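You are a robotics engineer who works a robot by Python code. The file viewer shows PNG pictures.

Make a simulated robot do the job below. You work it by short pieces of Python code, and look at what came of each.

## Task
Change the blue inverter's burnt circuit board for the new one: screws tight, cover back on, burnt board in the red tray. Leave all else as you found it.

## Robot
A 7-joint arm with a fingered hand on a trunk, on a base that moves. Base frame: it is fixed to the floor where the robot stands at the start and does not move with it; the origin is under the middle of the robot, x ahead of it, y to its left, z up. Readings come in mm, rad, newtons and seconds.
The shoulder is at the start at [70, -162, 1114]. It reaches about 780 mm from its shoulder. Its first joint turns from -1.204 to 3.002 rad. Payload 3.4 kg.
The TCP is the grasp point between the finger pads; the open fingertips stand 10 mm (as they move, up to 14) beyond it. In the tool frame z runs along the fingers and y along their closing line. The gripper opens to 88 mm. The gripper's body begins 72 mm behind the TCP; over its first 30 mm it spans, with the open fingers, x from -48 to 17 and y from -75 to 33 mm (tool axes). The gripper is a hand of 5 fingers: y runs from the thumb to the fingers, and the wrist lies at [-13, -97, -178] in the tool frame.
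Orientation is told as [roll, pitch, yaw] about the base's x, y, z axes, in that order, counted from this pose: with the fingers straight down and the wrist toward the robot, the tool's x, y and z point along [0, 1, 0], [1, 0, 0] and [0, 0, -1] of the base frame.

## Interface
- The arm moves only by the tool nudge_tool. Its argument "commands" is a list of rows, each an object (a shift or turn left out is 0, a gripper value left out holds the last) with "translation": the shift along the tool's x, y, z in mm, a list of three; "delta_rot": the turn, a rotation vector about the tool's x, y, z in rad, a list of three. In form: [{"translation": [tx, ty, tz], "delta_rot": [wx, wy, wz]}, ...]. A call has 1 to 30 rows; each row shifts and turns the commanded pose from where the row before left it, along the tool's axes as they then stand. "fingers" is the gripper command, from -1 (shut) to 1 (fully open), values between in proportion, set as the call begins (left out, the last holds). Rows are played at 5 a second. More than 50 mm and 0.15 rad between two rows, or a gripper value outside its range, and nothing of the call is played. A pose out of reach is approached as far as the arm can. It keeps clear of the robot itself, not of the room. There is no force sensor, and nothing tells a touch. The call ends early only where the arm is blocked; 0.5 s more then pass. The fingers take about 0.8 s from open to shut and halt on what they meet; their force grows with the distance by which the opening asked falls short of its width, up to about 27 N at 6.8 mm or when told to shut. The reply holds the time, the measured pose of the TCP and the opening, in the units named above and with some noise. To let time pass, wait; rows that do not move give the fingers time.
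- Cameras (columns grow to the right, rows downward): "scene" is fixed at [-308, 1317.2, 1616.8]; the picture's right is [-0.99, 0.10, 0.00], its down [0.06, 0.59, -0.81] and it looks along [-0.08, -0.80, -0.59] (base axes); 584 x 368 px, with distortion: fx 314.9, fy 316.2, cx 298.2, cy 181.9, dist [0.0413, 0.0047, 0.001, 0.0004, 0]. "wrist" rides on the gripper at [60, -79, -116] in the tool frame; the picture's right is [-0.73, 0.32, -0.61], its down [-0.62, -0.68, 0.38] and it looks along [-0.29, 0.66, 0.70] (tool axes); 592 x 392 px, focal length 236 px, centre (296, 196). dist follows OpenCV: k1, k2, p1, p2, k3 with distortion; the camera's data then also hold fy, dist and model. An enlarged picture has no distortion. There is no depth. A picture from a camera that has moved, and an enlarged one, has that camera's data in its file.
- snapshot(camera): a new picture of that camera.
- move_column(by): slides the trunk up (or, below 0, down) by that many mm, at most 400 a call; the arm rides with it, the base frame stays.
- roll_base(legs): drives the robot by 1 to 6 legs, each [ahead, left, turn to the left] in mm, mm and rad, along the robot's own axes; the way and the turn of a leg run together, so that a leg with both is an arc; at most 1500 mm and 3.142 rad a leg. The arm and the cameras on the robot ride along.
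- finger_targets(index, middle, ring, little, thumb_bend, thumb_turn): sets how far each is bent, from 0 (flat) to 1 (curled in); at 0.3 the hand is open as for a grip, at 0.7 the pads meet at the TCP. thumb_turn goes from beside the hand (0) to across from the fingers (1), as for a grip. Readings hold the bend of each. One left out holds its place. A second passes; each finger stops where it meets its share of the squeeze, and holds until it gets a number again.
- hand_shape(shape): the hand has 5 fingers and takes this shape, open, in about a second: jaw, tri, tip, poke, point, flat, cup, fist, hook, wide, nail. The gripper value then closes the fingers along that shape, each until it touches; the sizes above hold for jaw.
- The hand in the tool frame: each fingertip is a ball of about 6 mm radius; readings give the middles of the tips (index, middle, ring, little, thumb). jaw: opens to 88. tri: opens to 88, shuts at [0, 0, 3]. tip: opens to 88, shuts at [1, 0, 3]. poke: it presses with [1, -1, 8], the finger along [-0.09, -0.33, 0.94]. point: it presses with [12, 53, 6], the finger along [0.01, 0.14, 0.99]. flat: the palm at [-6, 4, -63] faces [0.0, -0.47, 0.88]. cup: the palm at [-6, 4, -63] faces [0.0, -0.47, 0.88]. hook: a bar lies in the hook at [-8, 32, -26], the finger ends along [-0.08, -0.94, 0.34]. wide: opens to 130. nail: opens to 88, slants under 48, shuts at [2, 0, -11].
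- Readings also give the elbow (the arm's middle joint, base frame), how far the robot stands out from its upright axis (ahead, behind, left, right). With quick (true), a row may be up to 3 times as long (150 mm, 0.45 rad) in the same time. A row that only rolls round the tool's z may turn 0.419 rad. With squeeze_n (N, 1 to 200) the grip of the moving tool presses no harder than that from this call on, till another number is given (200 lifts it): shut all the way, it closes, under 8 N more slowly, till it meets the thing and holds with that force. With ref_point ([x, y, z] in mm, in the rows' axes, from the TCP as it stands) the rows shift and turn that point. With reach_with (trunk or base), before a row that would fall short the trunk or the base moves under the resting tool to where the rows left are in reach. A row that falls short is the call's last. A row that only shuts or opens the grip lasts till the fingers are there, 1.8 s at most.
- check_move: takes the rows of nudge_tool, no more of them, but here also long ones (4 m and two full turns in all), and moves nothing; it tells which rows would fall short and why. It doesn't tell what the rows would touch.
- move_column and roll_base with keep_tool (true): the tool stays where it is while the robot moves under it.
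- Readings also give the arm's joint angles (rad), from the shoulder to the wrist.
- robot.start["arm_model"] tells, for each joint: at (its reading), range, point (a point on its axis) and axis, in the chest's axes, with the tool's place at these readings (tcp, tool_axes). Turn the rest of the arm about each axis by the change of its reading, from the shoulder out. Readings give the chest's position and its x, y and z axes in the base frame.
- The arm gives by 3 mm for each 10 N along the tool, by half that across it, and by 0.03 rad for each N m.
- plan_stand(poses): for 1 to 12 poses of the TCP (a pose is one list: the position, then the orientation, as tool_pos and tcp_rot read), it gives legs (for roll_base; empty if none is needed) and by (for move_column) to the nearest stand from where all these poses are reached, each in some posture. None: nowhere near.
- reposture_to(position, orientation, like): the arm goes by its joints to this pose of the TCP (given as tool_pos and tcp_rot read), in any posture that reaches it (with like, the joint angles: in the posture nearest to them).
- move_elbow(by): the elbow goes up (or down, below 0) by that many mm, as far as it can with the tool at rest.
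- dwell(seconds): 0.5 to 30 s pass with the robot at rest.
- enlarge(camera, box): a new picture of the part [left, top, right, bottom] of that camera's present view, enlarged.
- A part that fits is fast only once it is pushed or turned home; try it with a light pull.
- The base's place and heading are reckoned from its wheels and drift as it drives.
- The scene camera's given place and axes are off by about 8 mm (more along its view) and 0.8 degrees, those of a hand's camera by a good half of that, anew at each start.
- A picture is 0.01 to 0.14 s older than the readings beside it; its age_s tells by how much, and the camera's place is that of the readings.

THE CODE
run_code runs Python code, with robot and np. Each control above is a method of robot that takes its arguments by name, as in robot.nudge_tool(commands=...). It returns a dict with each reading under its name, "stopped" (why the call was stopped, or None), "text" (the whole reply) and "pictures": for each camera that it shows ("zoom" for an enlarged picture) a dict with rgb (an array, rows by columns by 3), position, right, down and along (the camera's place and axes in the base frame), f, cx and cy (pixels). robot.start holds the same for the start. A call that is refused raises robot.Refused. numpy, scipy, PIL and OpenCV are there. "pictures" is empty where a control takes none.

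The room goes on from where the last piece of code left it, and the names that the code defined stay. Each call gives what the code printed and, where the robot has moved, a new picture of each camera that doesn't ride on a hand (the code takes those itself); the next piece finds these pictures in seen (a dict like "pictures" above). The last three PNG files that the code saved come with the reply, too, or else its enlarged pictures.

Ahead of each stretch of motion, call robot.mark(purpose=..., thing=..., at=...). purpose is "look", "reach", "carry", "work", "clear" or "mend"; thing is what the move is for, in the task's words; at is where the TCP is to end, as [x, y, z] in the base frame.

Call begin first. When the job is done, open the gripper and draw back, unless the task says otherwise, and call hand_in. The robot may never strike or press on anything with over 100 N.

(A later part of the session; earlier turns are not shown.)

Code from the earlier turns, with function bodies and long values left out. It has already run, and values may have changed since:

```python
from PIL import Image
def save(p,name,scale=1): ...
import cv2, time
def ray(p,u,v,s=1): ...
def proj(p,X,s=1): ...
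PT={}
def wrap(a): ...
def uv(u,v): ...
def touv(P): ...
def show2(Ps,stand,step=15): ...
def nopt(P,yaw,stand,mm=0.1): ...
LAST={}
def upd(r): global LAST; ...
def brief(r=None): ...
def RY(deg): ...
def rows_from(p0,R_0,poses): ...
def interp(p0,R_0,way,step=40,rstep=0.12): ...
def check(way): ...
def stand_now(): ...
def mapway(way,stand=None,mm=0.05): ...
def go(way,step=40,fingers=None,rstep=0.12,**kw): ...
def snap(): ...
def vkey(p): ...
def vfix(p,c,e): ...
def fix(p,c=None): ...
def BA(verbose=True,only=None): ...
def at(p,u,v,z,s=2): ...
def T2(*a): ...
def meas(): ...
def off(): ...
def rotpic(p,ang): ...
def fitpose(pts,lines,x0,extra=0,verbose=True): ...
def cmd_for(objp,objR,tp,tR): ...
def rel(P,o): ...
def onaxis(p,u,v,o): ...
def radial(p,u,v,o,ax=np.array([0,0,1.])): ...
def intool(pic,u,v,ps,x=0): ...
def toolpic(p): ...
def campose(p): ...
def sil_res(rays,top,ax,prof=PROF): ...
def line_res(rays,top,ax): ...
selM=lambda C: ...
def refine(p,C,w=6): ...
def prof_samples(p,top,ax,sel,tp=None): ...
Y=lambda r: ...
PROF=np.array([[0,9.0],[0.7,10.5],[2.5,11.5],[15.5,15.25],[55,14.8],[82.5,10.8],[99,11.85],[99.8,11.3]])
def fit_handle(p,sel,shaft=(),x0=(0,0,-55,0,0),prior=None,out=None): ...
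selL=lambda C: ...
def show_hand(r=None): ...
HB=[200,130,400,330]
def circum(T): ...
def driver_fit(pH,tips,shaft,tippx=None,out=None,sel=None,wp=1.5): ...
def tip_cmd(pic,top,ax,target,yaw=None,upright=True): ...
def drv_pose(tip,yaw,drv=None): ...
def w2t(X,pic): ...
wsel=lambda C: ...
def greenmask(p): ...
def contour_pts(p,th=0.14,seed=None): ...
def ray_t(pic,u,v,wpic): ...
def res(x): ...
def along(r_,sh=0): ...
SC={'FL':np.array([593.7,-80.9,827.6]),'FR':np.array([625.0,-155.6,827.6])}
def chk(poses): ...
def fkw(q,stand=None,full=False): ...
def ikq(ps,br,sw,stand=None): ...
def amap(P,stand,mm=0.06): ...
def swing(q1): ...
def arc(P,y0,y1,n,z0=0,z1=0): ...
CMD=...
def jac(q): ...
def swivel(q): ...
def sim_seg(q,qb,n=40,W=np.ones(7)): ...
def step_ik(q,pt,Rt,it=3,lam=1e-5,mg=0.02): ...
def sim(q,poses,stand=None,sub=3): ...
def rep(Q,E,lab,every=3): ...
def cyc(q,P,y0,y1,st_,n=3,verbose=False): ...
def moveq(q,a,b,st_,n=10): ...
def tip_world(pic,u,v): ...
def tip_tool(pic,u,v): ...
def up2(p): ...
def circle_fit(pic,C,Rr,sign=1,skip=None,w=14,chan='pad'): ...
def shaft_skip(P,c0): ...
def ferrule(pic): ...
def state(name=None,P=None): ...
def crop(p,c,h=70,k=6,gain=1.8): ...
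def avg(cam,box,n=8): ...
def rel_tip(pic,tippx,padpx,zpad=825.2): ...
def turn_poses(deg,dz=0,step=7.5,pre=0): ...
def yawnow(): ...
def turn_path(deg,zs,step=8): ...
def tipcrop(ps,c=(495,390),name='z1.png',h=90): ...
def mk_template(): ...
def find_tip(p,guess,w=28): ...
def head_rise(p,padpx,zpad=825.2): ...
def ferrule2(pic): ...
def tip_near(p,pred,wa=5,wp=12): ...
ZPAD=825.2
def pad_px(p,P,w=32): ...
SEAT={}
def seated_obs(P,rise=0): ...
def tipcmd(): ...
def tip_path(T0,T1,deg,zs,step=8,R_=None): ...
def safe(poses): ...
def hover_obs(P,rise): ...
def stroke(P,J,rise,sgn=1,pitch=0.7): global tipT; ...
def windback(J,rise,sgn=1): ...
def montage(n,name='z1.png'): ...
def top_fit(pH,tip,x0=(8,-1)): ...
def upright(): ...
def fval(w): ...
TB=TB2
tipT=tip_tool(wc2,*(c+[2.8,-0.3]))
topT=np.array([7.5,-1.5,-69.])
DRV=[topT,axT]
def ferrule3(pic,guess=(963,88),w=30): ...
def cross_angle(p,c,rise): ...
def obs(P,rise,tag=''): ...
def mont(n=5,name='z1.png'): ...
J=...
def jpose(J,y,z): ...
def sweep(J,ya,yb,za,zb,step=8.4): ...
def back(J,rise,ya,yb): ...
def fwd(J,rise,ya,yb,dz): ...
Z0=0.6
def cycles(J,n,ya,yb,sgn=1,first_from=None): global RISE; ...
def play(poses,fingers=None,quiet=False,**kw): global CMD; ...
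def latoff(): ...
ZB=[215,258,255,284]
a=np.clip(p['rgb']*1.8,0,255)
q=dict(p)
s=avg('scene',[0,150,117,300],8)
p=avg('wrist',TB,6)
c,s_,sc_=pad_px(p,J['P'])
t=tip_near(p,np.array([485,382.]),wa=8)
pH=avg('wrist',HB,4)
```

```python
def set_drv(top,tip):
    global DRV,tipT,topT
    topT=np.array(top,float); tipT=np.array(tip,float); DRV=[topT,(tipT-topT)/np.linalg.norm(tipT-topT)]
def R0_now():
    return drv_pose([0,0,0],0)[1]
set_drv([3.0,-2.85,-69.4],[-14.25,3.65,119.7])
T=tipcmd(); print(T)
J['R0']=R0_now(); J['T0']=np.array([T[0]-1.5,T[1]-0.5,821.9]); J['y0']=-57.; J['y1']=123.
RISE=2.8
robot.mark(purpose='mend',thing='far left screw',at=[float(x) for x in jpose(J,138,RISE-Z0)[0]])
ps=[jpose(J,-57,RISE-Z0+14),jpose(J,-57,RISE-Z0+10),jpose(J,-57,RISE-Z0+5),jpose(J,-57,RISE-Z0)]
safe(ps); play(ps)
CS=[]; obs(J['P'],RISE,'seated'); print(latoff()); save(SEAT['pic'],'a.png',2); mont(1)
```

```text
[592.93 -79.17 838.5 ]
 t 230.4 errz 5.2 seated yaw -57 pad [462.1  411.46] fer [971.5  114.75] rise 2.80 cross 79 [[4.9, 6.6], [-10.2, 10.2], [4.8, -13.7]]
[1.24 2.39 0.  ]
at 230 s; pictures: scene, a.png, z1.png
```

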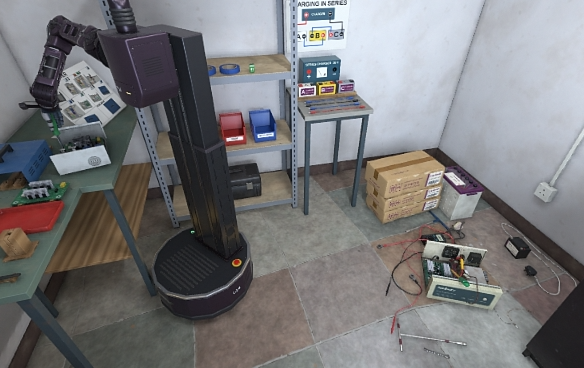

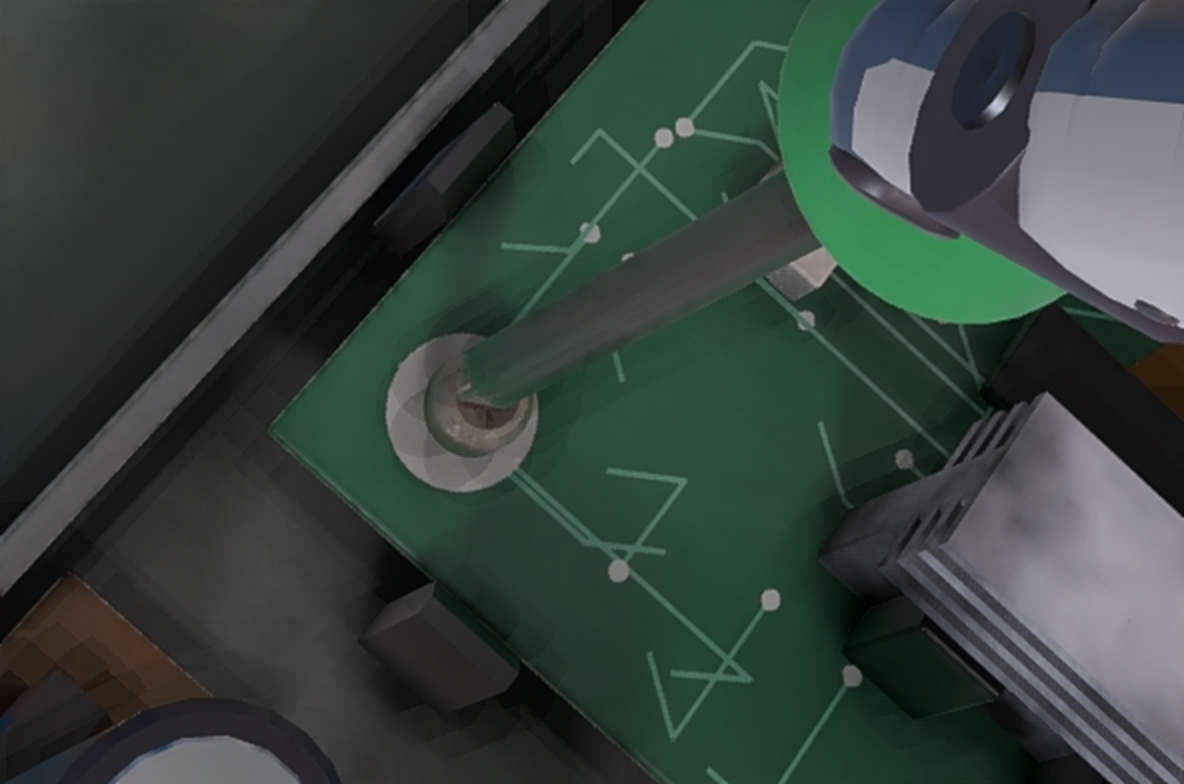

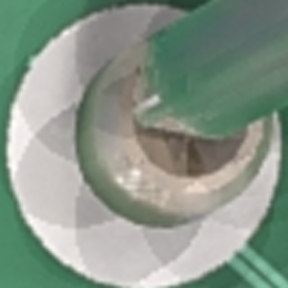

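```python
p=avg('wrist',ZB,8); a=np.clip(p['rgb']*1.8,0,255); q=dict(p); q['rgb']=a; save(q,'a.png',2)
print(LAST['text']); print(tipcmd(), meas()[0]+meas()[1]@tipT)
p=SEAT['pic']; c=SEAT['pad']; print(at(p,*c,ZPAD), rel_tip(p,(459,393),c), tip_tool(p,459,393))
```

```text
time_s: 230.4
tool_pos: [595.1, -80.2, 949.9]
tcp_rot: [0.109, 0.025, -0.991]
width: 11.4
shape: jaw
bend: [0.71, 0.68, 0.71, 0.71, 0.63, 0.98]
fingertips: [[4.9, 6.6, 1.7], [-10.2, 10.2, 1.5], [-22.7, 3.5, 0.2], [-36.4, 5.9, -10.3], [4.8, -13.7, 2.1]]
joint angles: [0.836, 1.714, -1.63, 2.093, 0.668, -1.279, 2.616]
elbow: [446.5, -194.5, 1306.5]
joints allow a turn about the tool's z of: [0.349, -1.571]
trunk travel left (down, up): [-785.0, 155.0]
robot x, y, heading: [64.1, 90.1, 0.804]
stands out: [327.0, 261.0, 261.0, 540.0]
chest position: [65.0, 91.7, 1298.6]
chest axes: [[0.6955, 0.7186, 0.0023], [-0.7186, 0.6955, -0.0013], [-0.0025, -0.0008, 1.0]]
[591.43 -79.67 824.1 ] [594.49 -81.36 829.31]
[594.37 -81.57 825.2 ] [1.42 1.26 4.6 ] [-13.07   2.02 120.65]
at 230 s; pictures: a.png
```

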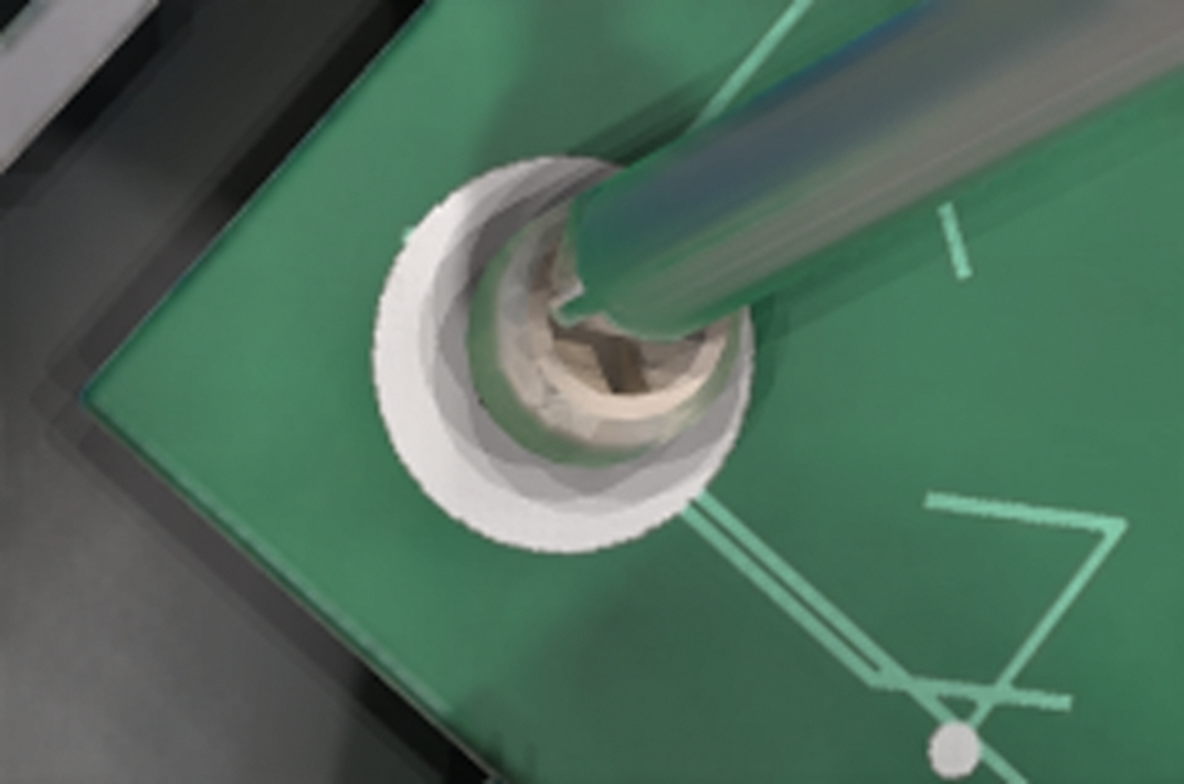

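```python
J['T0']=J['T0']+[-1.3,0,0]
ps=sweep(J,-57,-12,RISE-Z0,RISE-Z0); safe(ps); play(ps)
obs(J['P'],RISE,'45'); mont(2)
def zb(name='a.png',gain=1.8):
    p=avg('wrist',ZB,6); a=np.clip(p['rgb']*gain,0,255); q=dict(p); q['rgb']=a; save(q,name,2); return p
zb(); print(LAST['fingertips'],LAST['chest position'],tipcmd(), meas()[0]+meas()[1]@tipT)
```

```text
t 232.0 errz 4.6 45 yaw -12 pad [451.98 393.98] fer [977.5  112.25] rise 2.65 cross 73 [[3.7, 5.8], [-9.2, 8.9], [5.6, -12.5]]
[[3.7, 5.8, 1.8], [-9.2, 8.9, 1.2], [-22.7, 3.5, 0.2], [-36.4, 5.9, -10.3], [5.6, -12.5, 1.8]] [65.5, 88.8, 1297.9] [589.76 -79.97 824.1 ] [593.67 -80.41 828.74]
at 232 s; pictures: scene, z1.png, a.png
```

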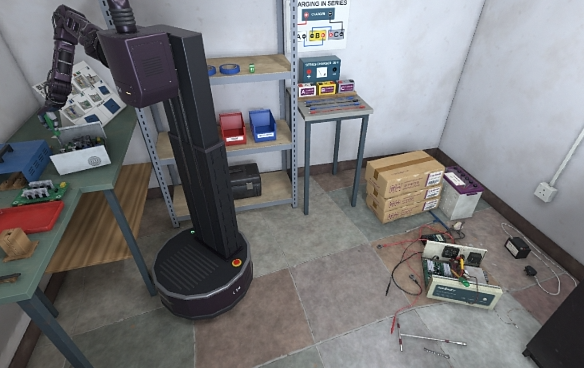

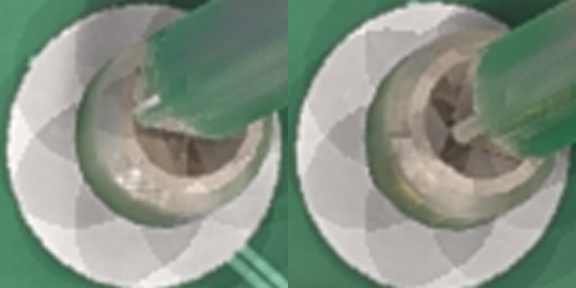

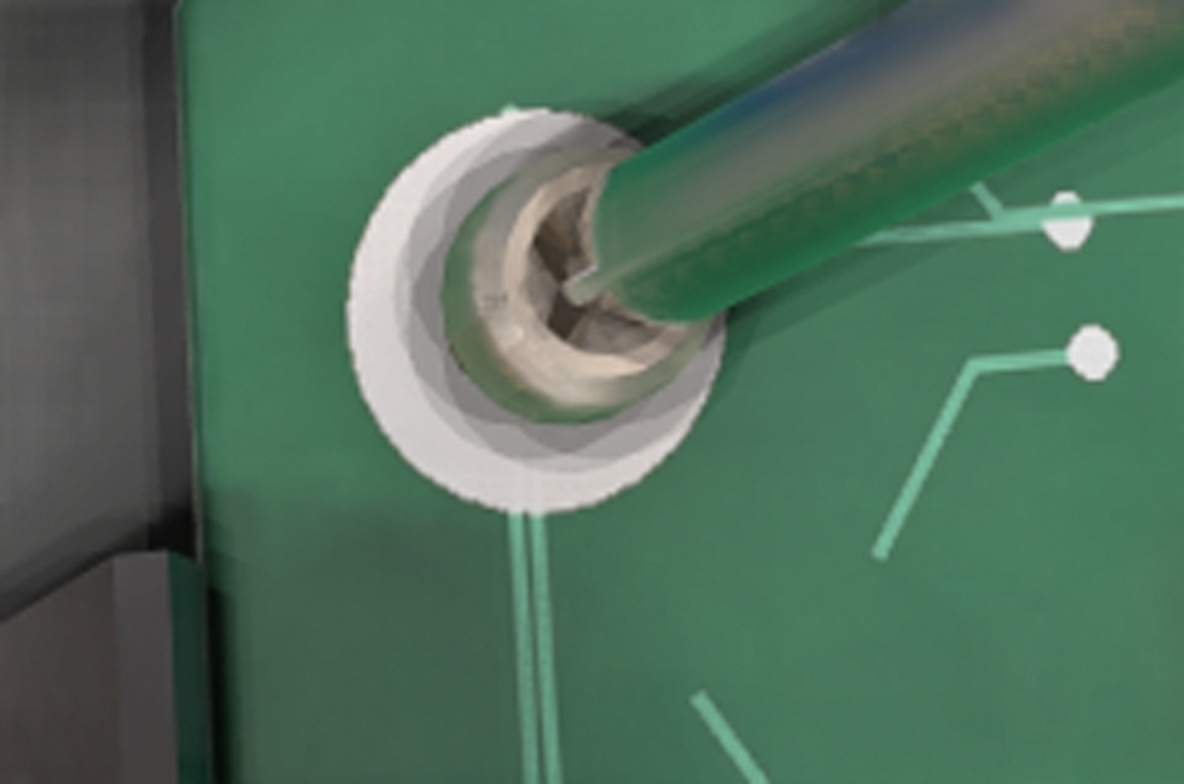

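```python
ps=sweep(J,-12,63,RISE-Z0,RISE-Z0+0.1); safe(ps); play(ps)
obs(J['P'],RISE,'63'); mont(3)
zb(); print(LAST['fingertips'],LAST['chest position'],tipcmd(), meas()[0]+meas()[1]@tipT, LAST['joint angles'])
```

```text
t 234.1 errz 3.6 63 yaw 63 pad [432.16 387.36] fer [970.5 109.5] rise 2.40 cross 77 [[4.0, 4.6], [-9.2, 8.9], [6.0, -13.2]]
[[4.0, 4.6, 1.5], [-9.2, 8.9, 1.2], [-22.7, 3.5, 0.2], [-36.4, 5.9, -10.3], [6.0, -13.2, 3.3]] [66.6, 90.3, 1297.3] [589.13 -80.47 824.2 ] [595.9  -78.56 827.94] [1.314, 1.92, -2.084, 1.658, -0.597, 0.485, 1.799]
at 234 s; pictures: scene, z1.png, a.png
```

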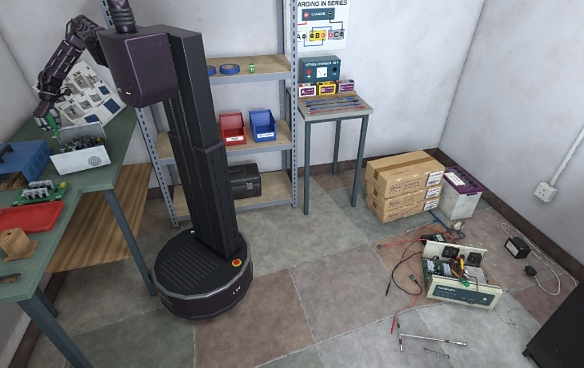

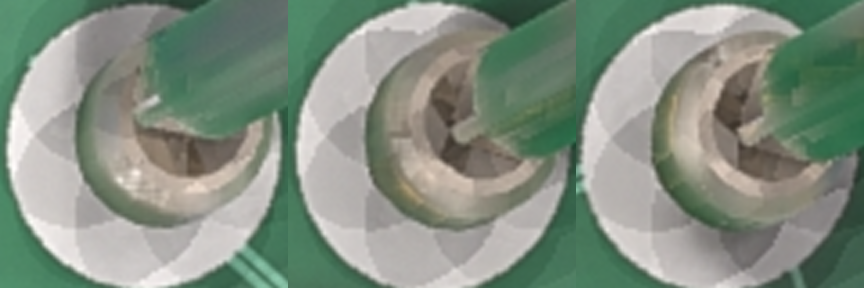

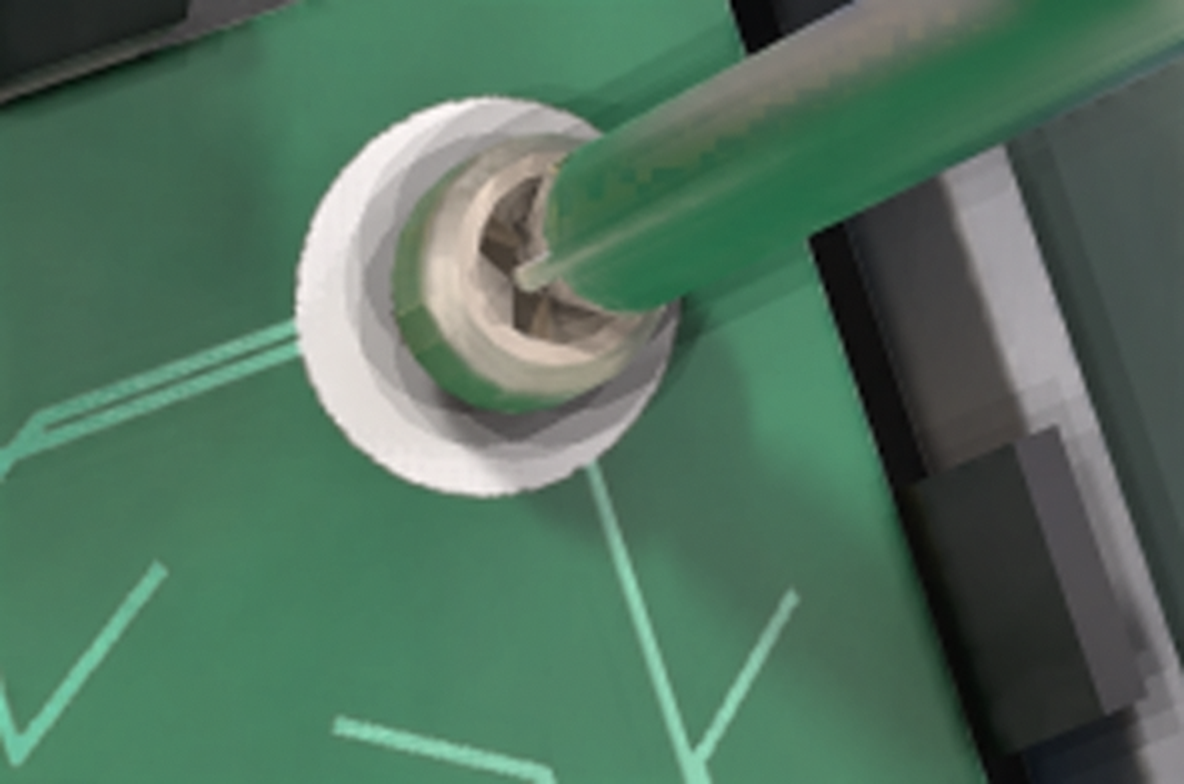

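```python
w=avg('wrist',[0,0,592,392],4); save(w,'b.png',2)
print(proj(fix(w),[710,419,950]),proj(fix(w),[737,340,870]))
u,v=proj(fix(w),[715,400,900]); bx=[int(max(0,u-105)),int(max(0,v-70)),0,0]; bx[2]=bx[0]+210; bx[3]=bx[1]+139
pr=avg('wrist',bx,6); save(pr,'a.png',2)
pH=avg('wrist',HB,4); save(pH,'c.png',2)
p=SEAT['pic']; tp=tip_tool(p,*(SEAT['pad']+[11,-5])); top_fit(pH,tp,x0=(3,-3))
```

```text
[334.42 -12.84] [323.31  56.05]
top [ -1.64   3.21 -68.69] at z3 [-5.34  2.82] tip [-11.44   2.16 121.06] tilt [-2.95 -0.32] res 0.10
at 234 s; pictures: b.png, a.png, c.png
```

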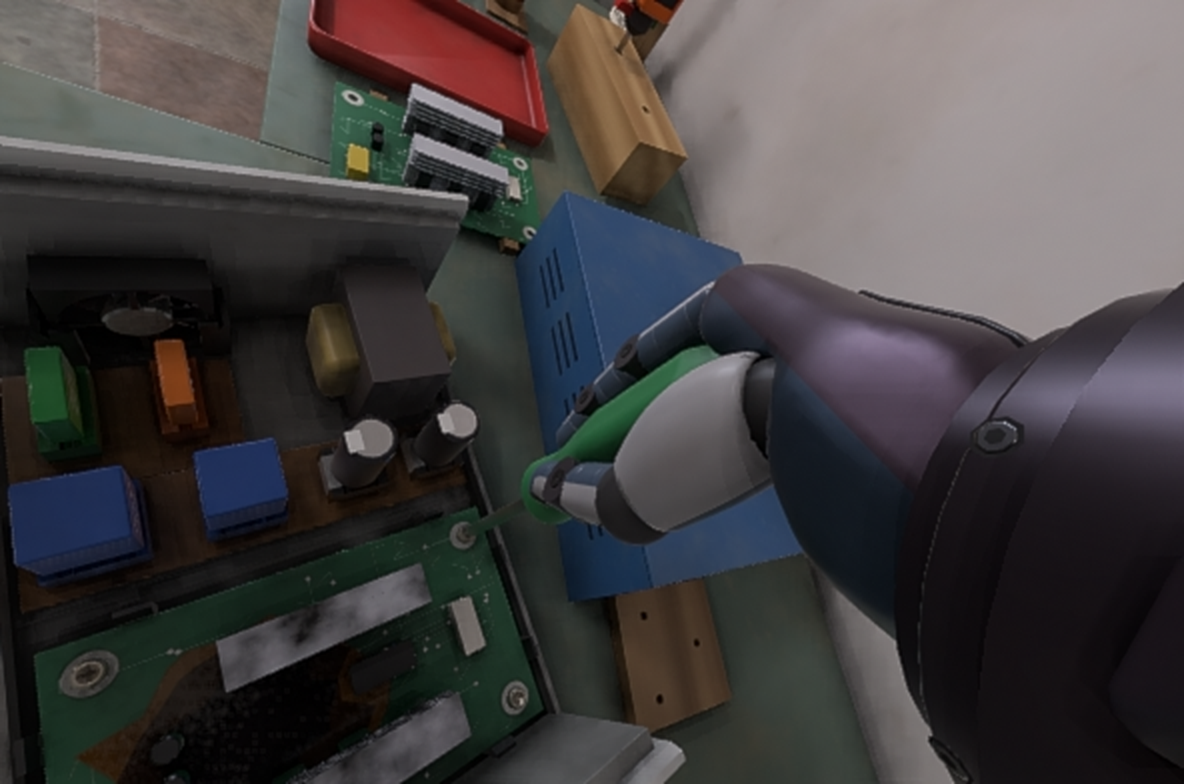

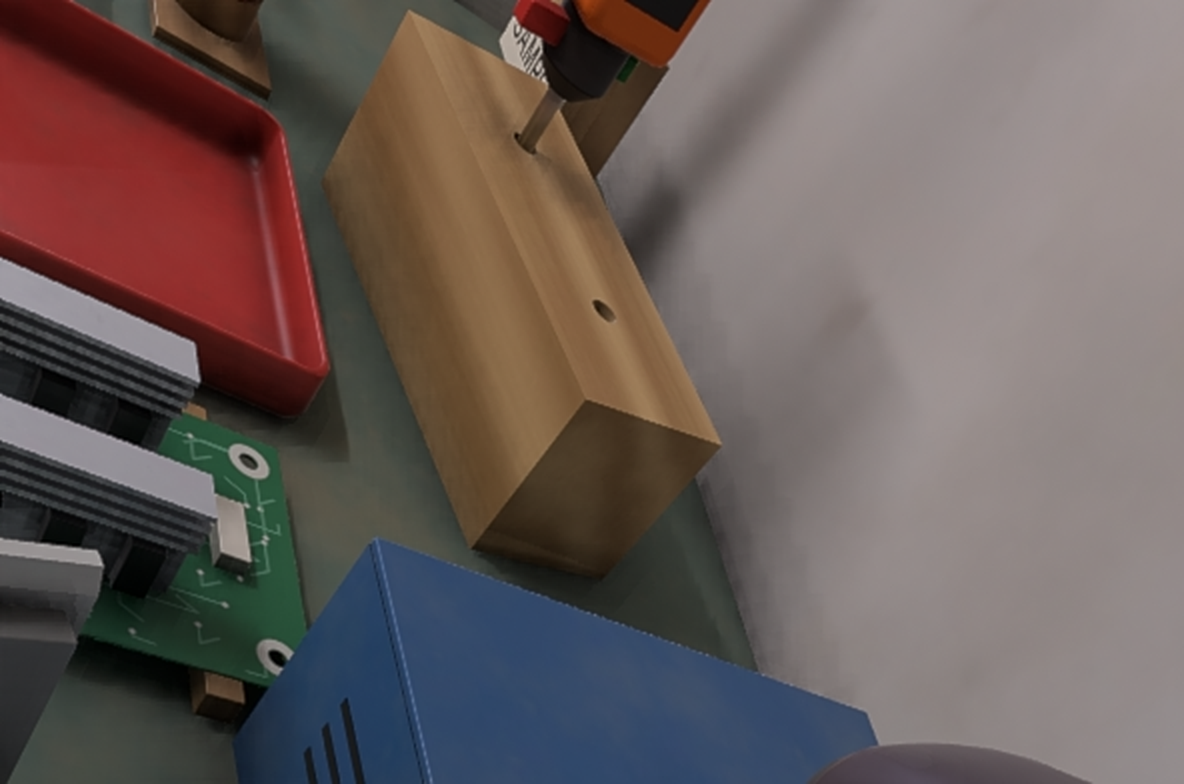

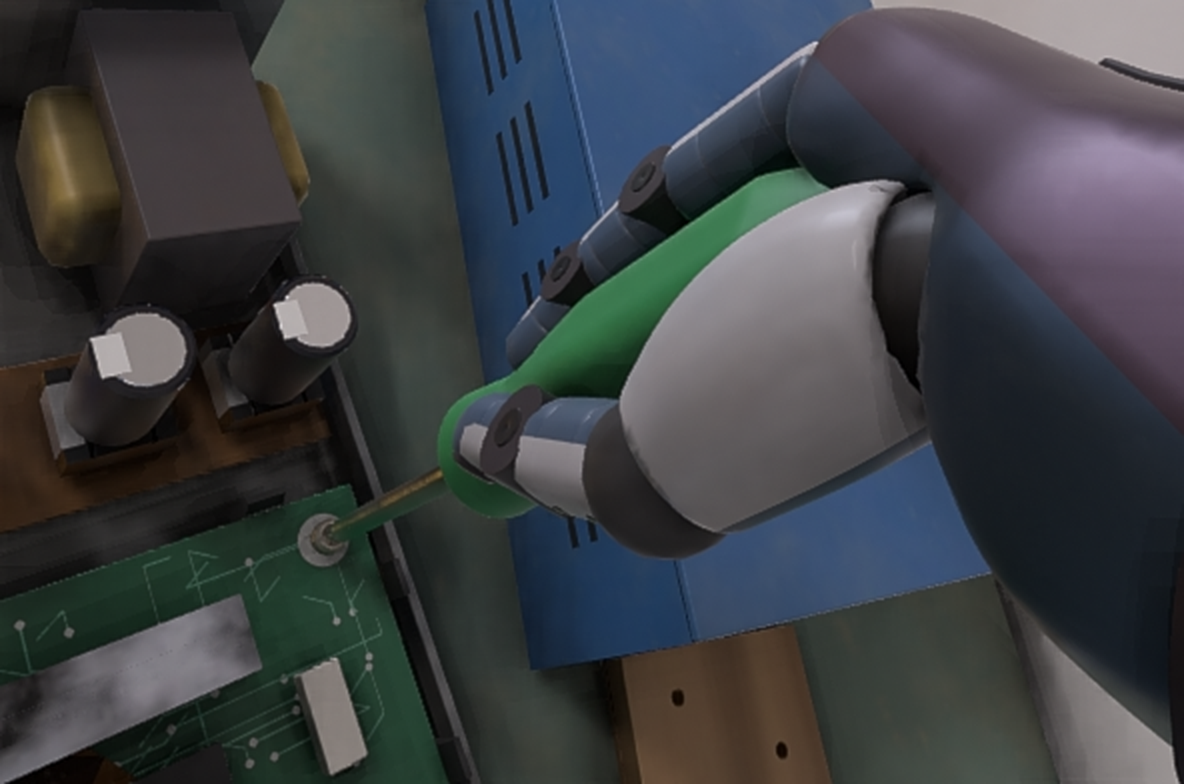

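```python
tp_=toolpic(SEAT['pic'])
def closest(o,d,top,ax):
    A=np.c_[d,-ax]; s=np.linalg.lstsq(A,top-o,rcond=None)[0]; return s, o+d*s[0]-(top+ax*s[1])
for top,tip,fer in [((7.5,-1.5,-69),(-16.43,2.77,119.38),(963,88)),((3.0,-2.85,-69.4),(-14.25,3.65,119.7),(980.5,105)),((-1.64,3.21,-68.69),(-11.44,2.16,121.06),(970.5,109.5))]:
    top=np.array(top);tip=np.array(tip);ax=(tip-top)/np.linalg.norm(tip-top); o,d=ray(tp_,*fer,2); print(closest(o,d,top,ax))
print(PROF)
```

```text
(array([180.89,  94.96]), array([0.11, 0.05, 0.01]))
(array([180.9 ,  94.71]), array([-0.2 , -0.12, -0.01]))
(array([186.16,  98.36]), array([-0.57, -0.36, -0.03]))
[[ 0.    9.  ]
 [ 0.7  10.5 ]
 [ 2.5  11.5 ]
 [15.5  15.25]
 [55.   14.8 ]
 [82.5  10.8 ]
 [99.   11.85]
 [99.8  11.3 ]]
at 234 s; pictures: none, as the robot has not moved
```

```python
def axis_from(p,tippx,fer):
    tp_=toolpic(p); tip=tip_tool(p,*tippx); o,d=ray(tp_,*fer,2)
    b=(o-tip)@d; t=-b-np.sqrt(b*b-((o-tip)@(o-tip)-95.**2)); F=o+d*t; top=tip+2*(F-tip); ax=(tip-top)/190
    print('tip',tip,'top',top,'z3',(top+ax*(3-top[2])/ax[2])[:2],'t %.1f'%t); return top,tip
p=SEAT['pic']
axis_from(p,(500,405),(963,88)); axis_from(p,(483,381),(980.5,105)); axis_from(p,(468,398),(971.25,108.5)); axis_from(p,(459,393),(971.5,114.75)); axis_from(p,(463,389),(977.5,112.25)); axis_from(p,(443,382),(970.5,109.5))
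s=avg('scene',[10,85,107,147],8); save(s,'b.png',2)
save(p,'a.png',2)
```

```text
tip [-16.53   2.69 119.38] top [  7.82  -1.33 -69.01] z3 [-1.49  0.21] t 180.9
tip [-14.16   3.72 119.7 ] top [  2.34  -2.87 -69.47] z3 [-3.98 -0.34] t 181.2
tip [-13.94   2.   120.4 ] top [  2.51  -1.58 -68.85] z3 [-3.74 -0.22] t 181.6
tip [-13.07   2.02 120.65] top [  1.09  -2.1  -68.78] z3 [-4.27 -0.54] t 181.7
tip [-13.15   2.44 120.47] top [  0.74  -1.93 -68.97] z3 [-4.54 -0.27] t 181.8
tip [-11.41   2.18 121.06] top [ -0.38  -1.4  -68.59] z3 [-4.55 -0.05] t 182.1
at 234 s; pictures: b.png, a.png
```

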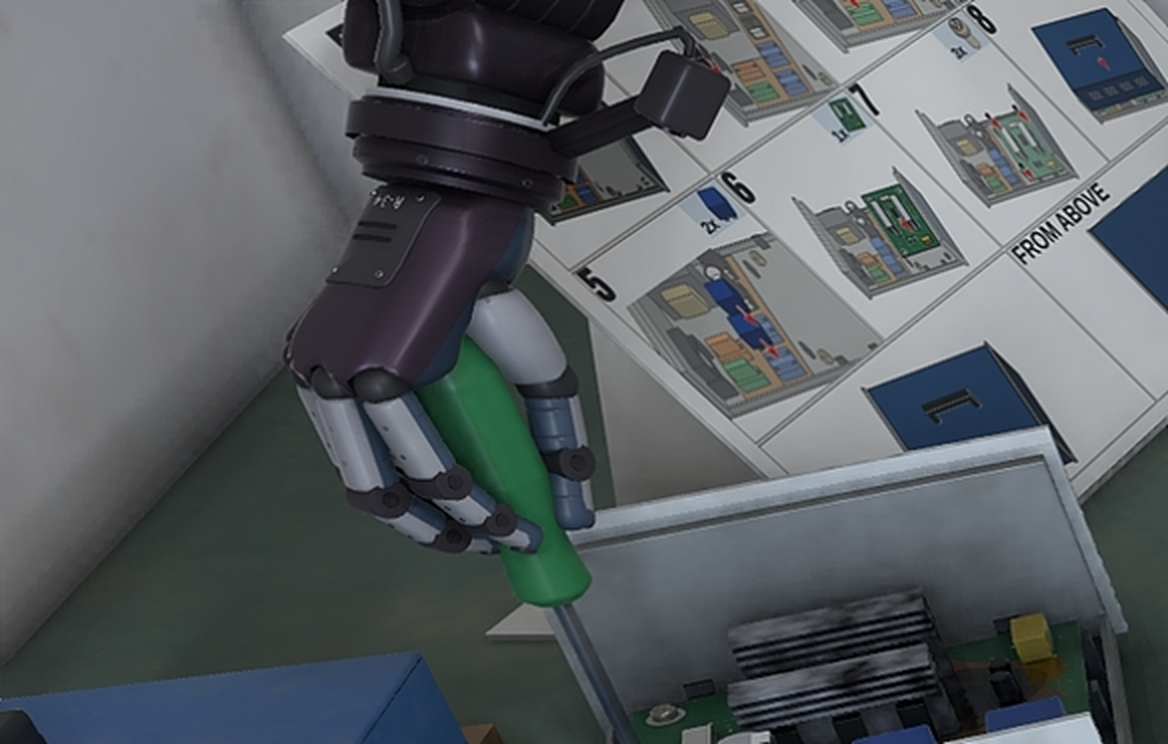

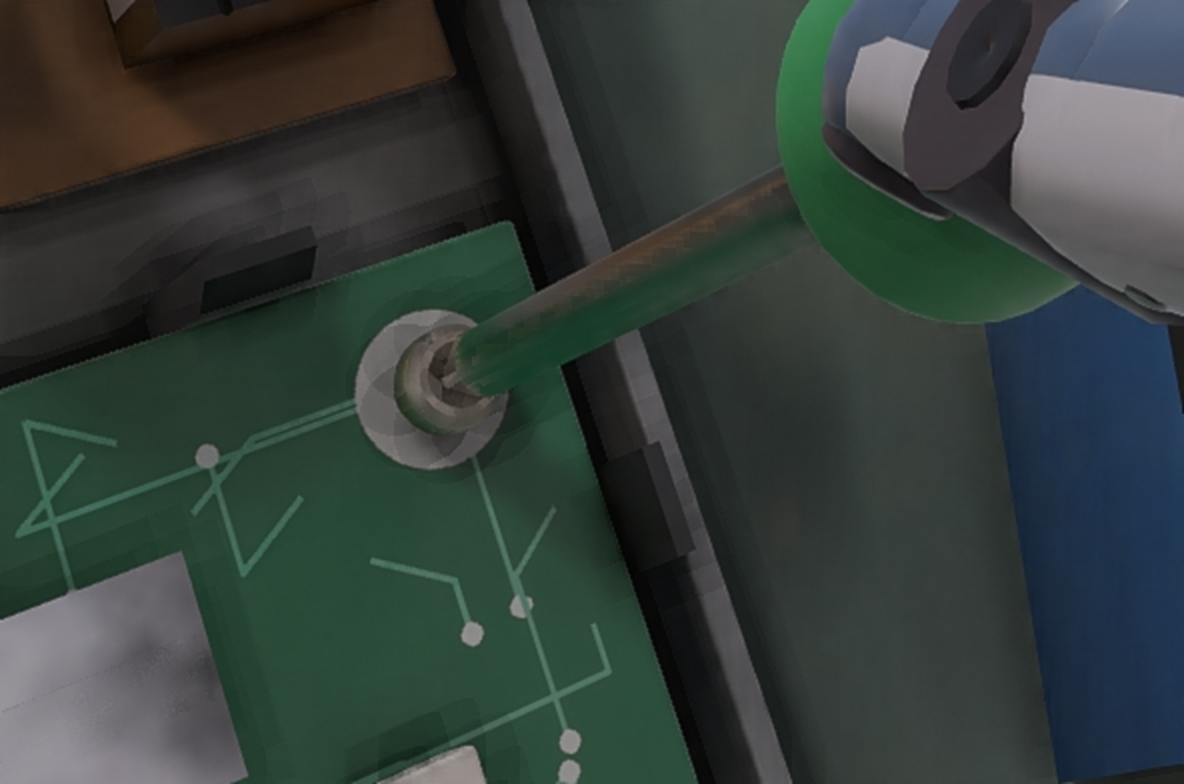

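```python
def regrip(top,tip,z3=(-1.0,0.2),dz=0,yaw=None,opn=22):
    T=CMD[0]+CMD[1]@tip+[0,0,dz]
    ax=np.array([z3[0]-top[0],z3[1]-top[1],3-top[2]]); ax/=np.linalg.norm(ax)
    set_drv(top,top+190*ax); P=drv_pose(T,yawnow() if yaw is None else yaw)
    p0=(CMD[0]+[0,0,dz],CMD[1])
    play([p0,p0]+interp(*p0,[P],step=5,rstep=0.03),fingers=fval(opn))
    show_hand()
    play([P],fingers=fval(8)); show_hand()
top,tip=axis_from(SEAT['pic'],(443,382),(970.5,109.5))
robot.mark(purpose='mend',thing='green screwdriver',at=[float(x) for x in CMD[0]])
regrip(top,tip)
print(tipT,proj(toolpic(SEAT['pic']),tipT,2))
p=avg('wrist',TB,4); save(p,'a.png',2)
print(tipcmd(), meas()[0]+meas()[1]@tipT)
```

```text
tip [-11.41   2.18 121.06] top [ -0.38  -1.4  -68.59] z3 [-4.55 -0.05] t 182.1
 t 236.2 errz 4.2 bend [0.68, 0.63, 0.67, 0.67, 0.57, 0.97] tips [[5.0, 11.1, 1.8], [-8.8, 13.3, 1.9], [-23.2, 8.6, 0.4], [-36.3, 10.9, -9.5], [6.2, -19.4, 1.2]] w 23.0
 t 236.9 errz 4.1 bend [0.66, 0.64, 0.68, 0.68, 0.61, 1.0] tips [[5.0, 11.3, 3.4], [-10.0, 12.7, 3.2], [-23.0, 7.9, -0.3], [-36.2, 10.2, -10.0], [1.1, -16.3, 1.7]] w 16.8
[ -2.02   2.85 121.36] [359.51 318.12]
[585.82 -80.47 823.1 ] [587.12 -78.16 827.23]
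at 237 s; pictures: scene, a.png
```

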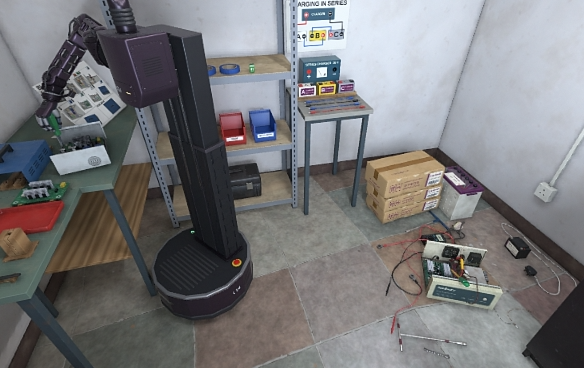

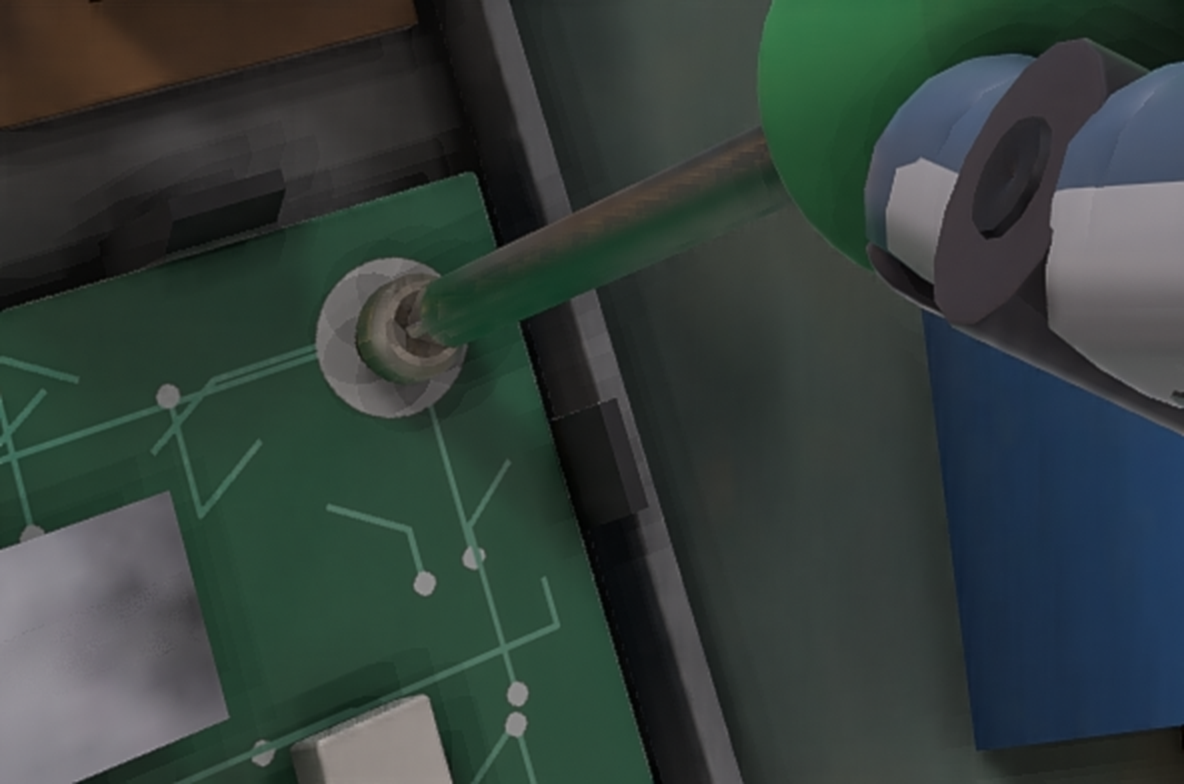

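```python
def ferrule4(pic,guess=(955,65),w=40):
    a=cv2.GaussianBlur(up2(pic),(0,0),1.0); a=np.sqrt(np.maximum(a,0))*12
    th=np.radians(np.r_[np.arange(100,150,1.5),np.arange(163,200,2.)]); N=np.c_[np.cos(th),np.sin(th)]; P=N*[195,195/0.93]
    def score(O):
        X=(O[:,None,:]+P[None]).astype(np.float32); n=N.astype(np.float32); f=lambda Y: cv2.remap(a,Y[...,0],Y[...,1],cv2.INTER_LINEAR)
        i,o=f(X-2*n),f(X+2*n); gi=i[...,1]-np.maximum(i[...,0],i[...,2])
        return (np.sqrt(np.minimum(np.linalg.norm(i-o,axis=2),30))*(gi>6)).mean(1)
    g=np.arange(-w,w+1,1.); O=np.array(guess,float)+np.array([(x,y) for x in g for y in g]); o=O[score(O).argmax()]
    g=np.arange(-1,1.01,.25); O=o+np.array([(x,y) for x in g for y in g]); return O[score(O).argmax()]
f=ferrule4(p); c,_,_=pad_px(p,J['P'],w=45); print(f,c,ferrule4(SEAT['pic']))
top,tip=axis_from(p,c+[11,-5],f)
pH=avg('wrist',HB,4); save(pH,'c.png',2); top_fit(pH,tip,x0=top[:2])
print(at(p,*c,ZPAD), np.degrees(meas()[1]@(tip-top)/190), cross_angle(p,c,2.8))
```

```text
[952.5   77.75] [392.38 335.75] [968.5 106. ]
tip [ -6.1    4.22 121.74] top [ -2.02  -0.69 -68.16] z3 [-3.55  1.15] t 182.6
top [ -3.16   4.49 -68.24] at z3 [-4.26  4.38] tip [ -6.1    4.22 121.74] tilt [-0.89 -0.08] res 0.08
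[593.1  -80.11 825.2 ] [  1.68   0.49 -57.27] 74.6961069148354
at 237 s; pictures: c.png
```

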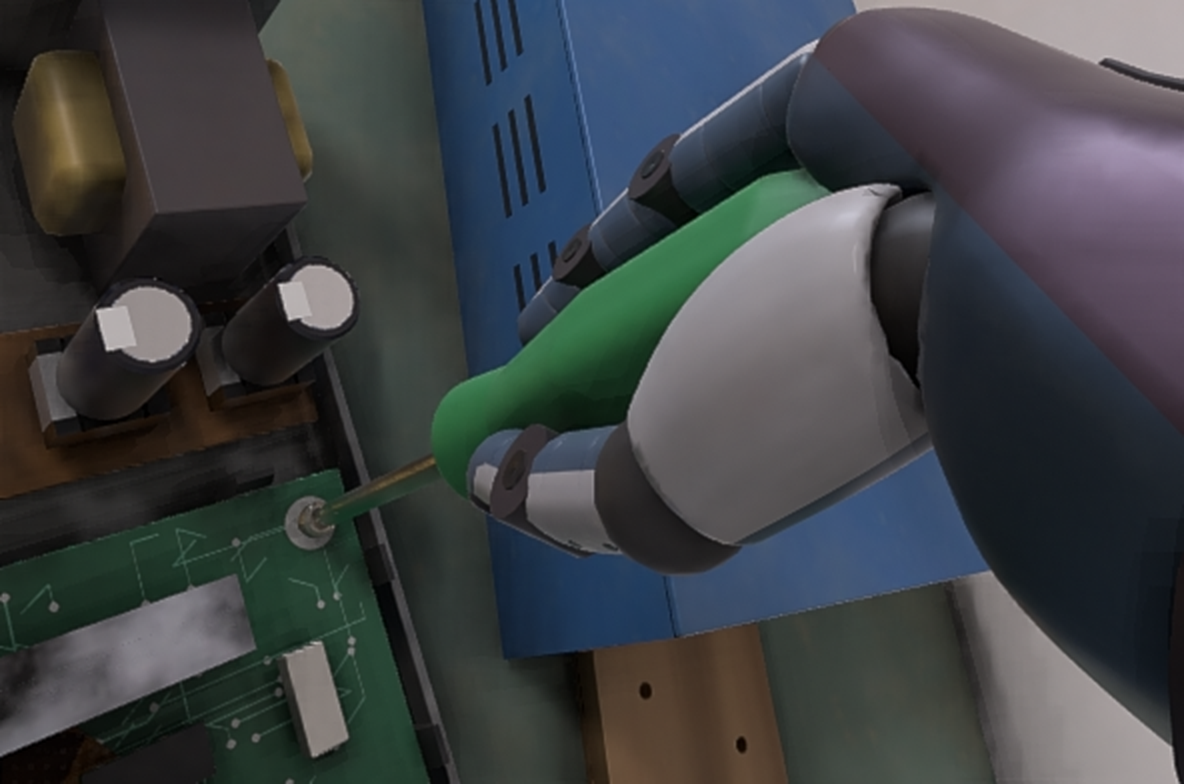

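```python
set_drv(top,tip)
robot.mark(purpose='carry',thing='far left screw',at=[float(x) for x in CMD[0]+[0,0,12]])
go([(CMD[0]+[0,0,6.5],CMD[1])],step=2.2)
ZB=[208,250,248,276]
def look():
    p=avg('wrist',TB,4); c,_,_=pad_px(p,J['P'],w=45); f=ferrule4(p); print(' pad',c,'fer',f,'rise %.2f'%(head_rise(p,c,ZPAD)[0]-1.8),'cross %.0f'%cross_angle(p,c,2.8),'tipz %.1f'%(meas()[0]+meas()[1]@tipT)[2]); CS.append(crop(p,c,h=80,k=3.6)); return p,c,f
p,c,f=look(); zb();
```

```text
t 237.8 errz -3.3 pad [392.25 323.78] fer [951.25  71.75] rise 2.05 cross 76 tipz 825.9
at 238 s; pictures: scene, a.png
```

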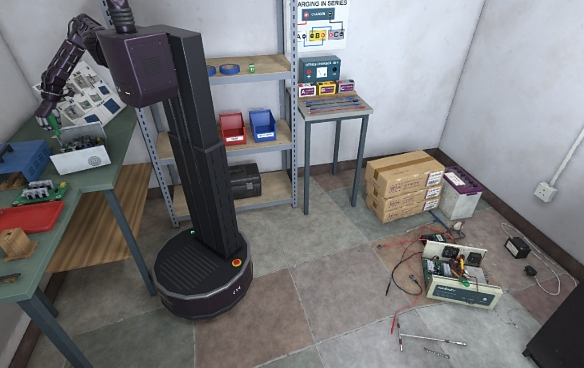

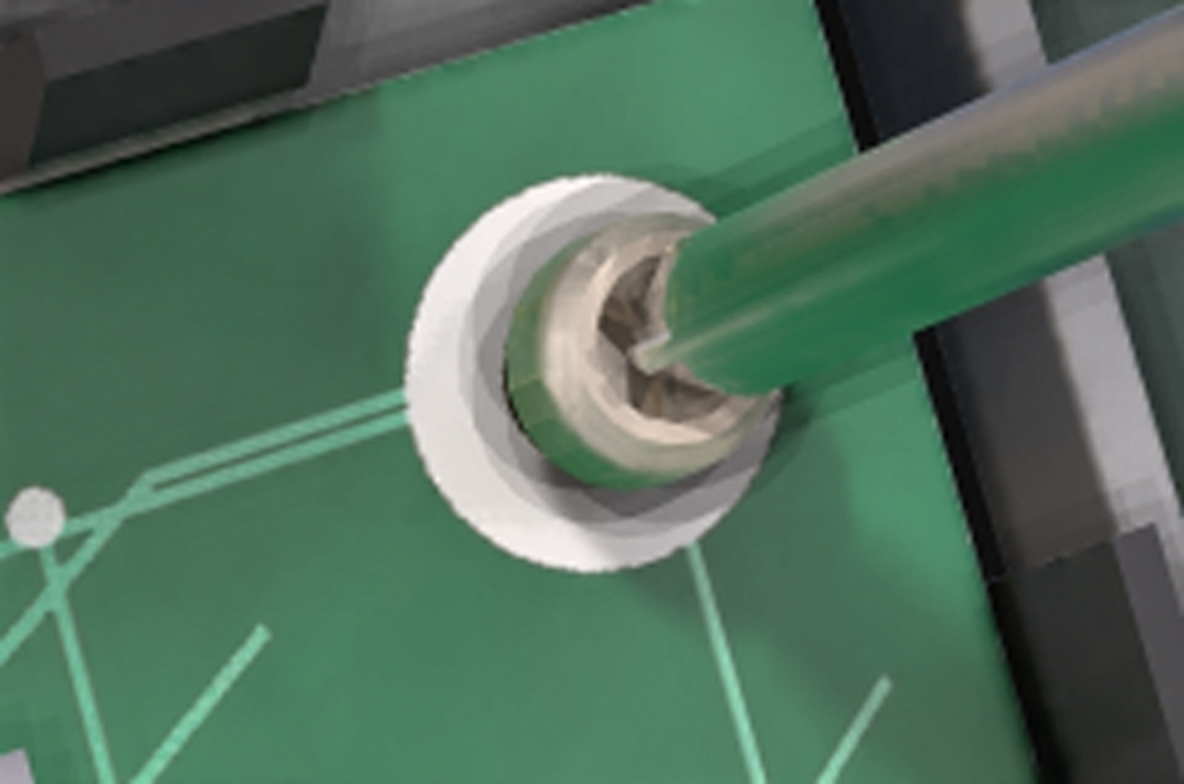

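```python
go([(CMD[0]+[0,0,6],CMD[1])],step=1.5)
p,c,f=look(); zb(); print(LAST['chest position'])
```

```text
t 238.8 errz -4.6 pad [373.35 323.16] fer [958.5  75. ] rise 2.30 cross 78 tipz 830.6
[69.6, 87.9, 1298.2]
at 239 s; pictures: scene, a.png
```

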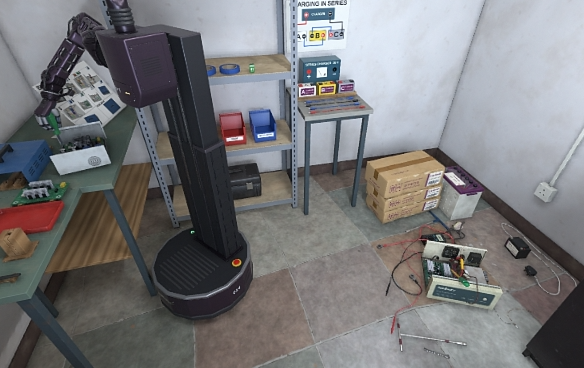

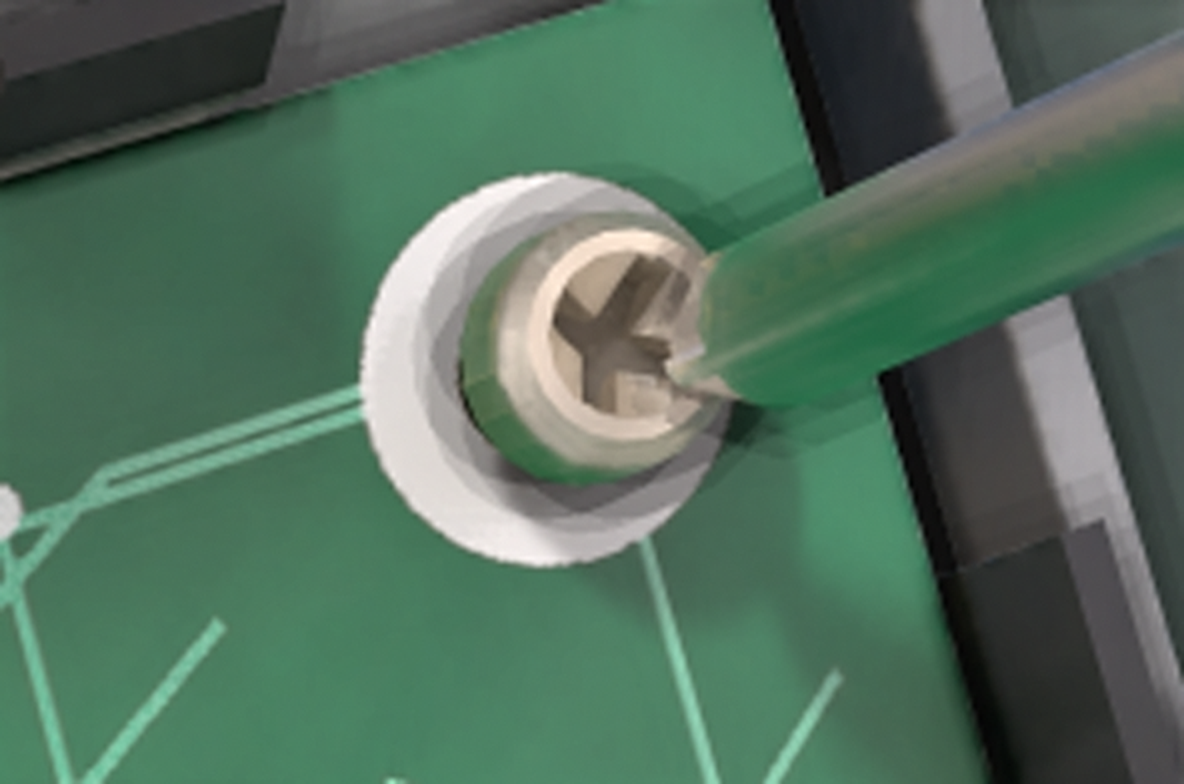

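```python
for k,v in PT.items(): print(k,np.round(v,1),end='; ')
print(); print(SC)
w=avg('wrist',[0,0,592,392],4)
# NL and FR pads from this view and the earlier one
pNL=avg('wrist',[0,305,100,371],5); save(pNL,'a.png',2)
pFR=avg('wrist',[210,318,310,384],5); save(pFR,'b.png',2)
pSH=avg('wrist',[285,285,405,365],5); save(pSH,'c.png',2)
```

```text
blockbase [452.7 458.7 806.3]; case_bf [556.   76.  808.8]; case_bn [381.7   1.9 809.1]; case_tf [556.4  75.6 902.2]; fan [431.8  24.7 838.8]; nb_cFL [635.  263.3 812.5]; nb_cNR [491.6 138.8 812.4]; nb_hFL [625.2 250.8 812.8]; nb_hFR [636.1 170.3 812.9]; nb_hNL [490.5 232.2 813.2]; nb_cFR [648.9 159.9 812.1]; nb_cNL [477.2 241.7 811.9]; rk_FL [724.1 480.6 871.5]; rk_FR [786.  301.4 870.2]; rk_bNR [720.2 279.  802.1]; rk_g [734.9 339.5 871.9]; rk_o [708.  420.  871.6]; sh1 [ 719.9 -121.9  810.9]; sh2 [ 762.3 -139.2  811.3]; sh3 [ 726.8 -168.4  810.2]; wt_FL [739.6 154.9 804.2]; wt_NL [662.3 144.1 802.9]; cov_FL [557.5  67.5 896.4]; hs1_FL [592.6 239.3 846.2]; hs1_FR [594.7 224.2 846.5]; hs1_NL [524.2 228.5 851.8]; hs1_NR [527.8 214.3 845.8]; hs2_FL [598.1 188.1 847.6]; hs2_FR [601.2 171.6 847.4]; hs2_NL [531.8 178.  847.7]; hs2_NR [534.4 163.5 845.8]; g_top [736.8 342.8 997.5]; o_top [ 707.7  419.2 1026.5]; case_tR [ 662.7 -175.8  899.9]; cv_FL [815.6 176.1 880.8]; cv_NL [628.7 143.4 882.3]; leg [ 760.1 -279.8  802.2]; ob_cFR [ 639.7 -161.5  824.8]; ob_pFR [ 624.3 -155.2  825. ]; ob_sFR [ 624.3 -155.1  828.4]; ob_cFL [599.  -64.7 825.1]; ob_pFL [592.7 -80.2 825.2]; ob_sFL [592.7 -80.3 829.3]; ob_v1 [ 597.6 -100.6  825.4]; ob_v2 [602.  -98.2 825.3]; ob_v3 [ 607.  -109.2  825.3]; ob_v4 [ 607.  -111.7  825.4]; ob_v5 [573.8 -86.9 825.2]; 
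{'FL': array([592.69, -80.26, 829.31]), 'FR': array([ 624.27, -155.22,  829.2 ]), 'NL': array([ 467.36, -133.05,  829.31])}
at 239 s; pictures: a.png, b.png, c.png
```

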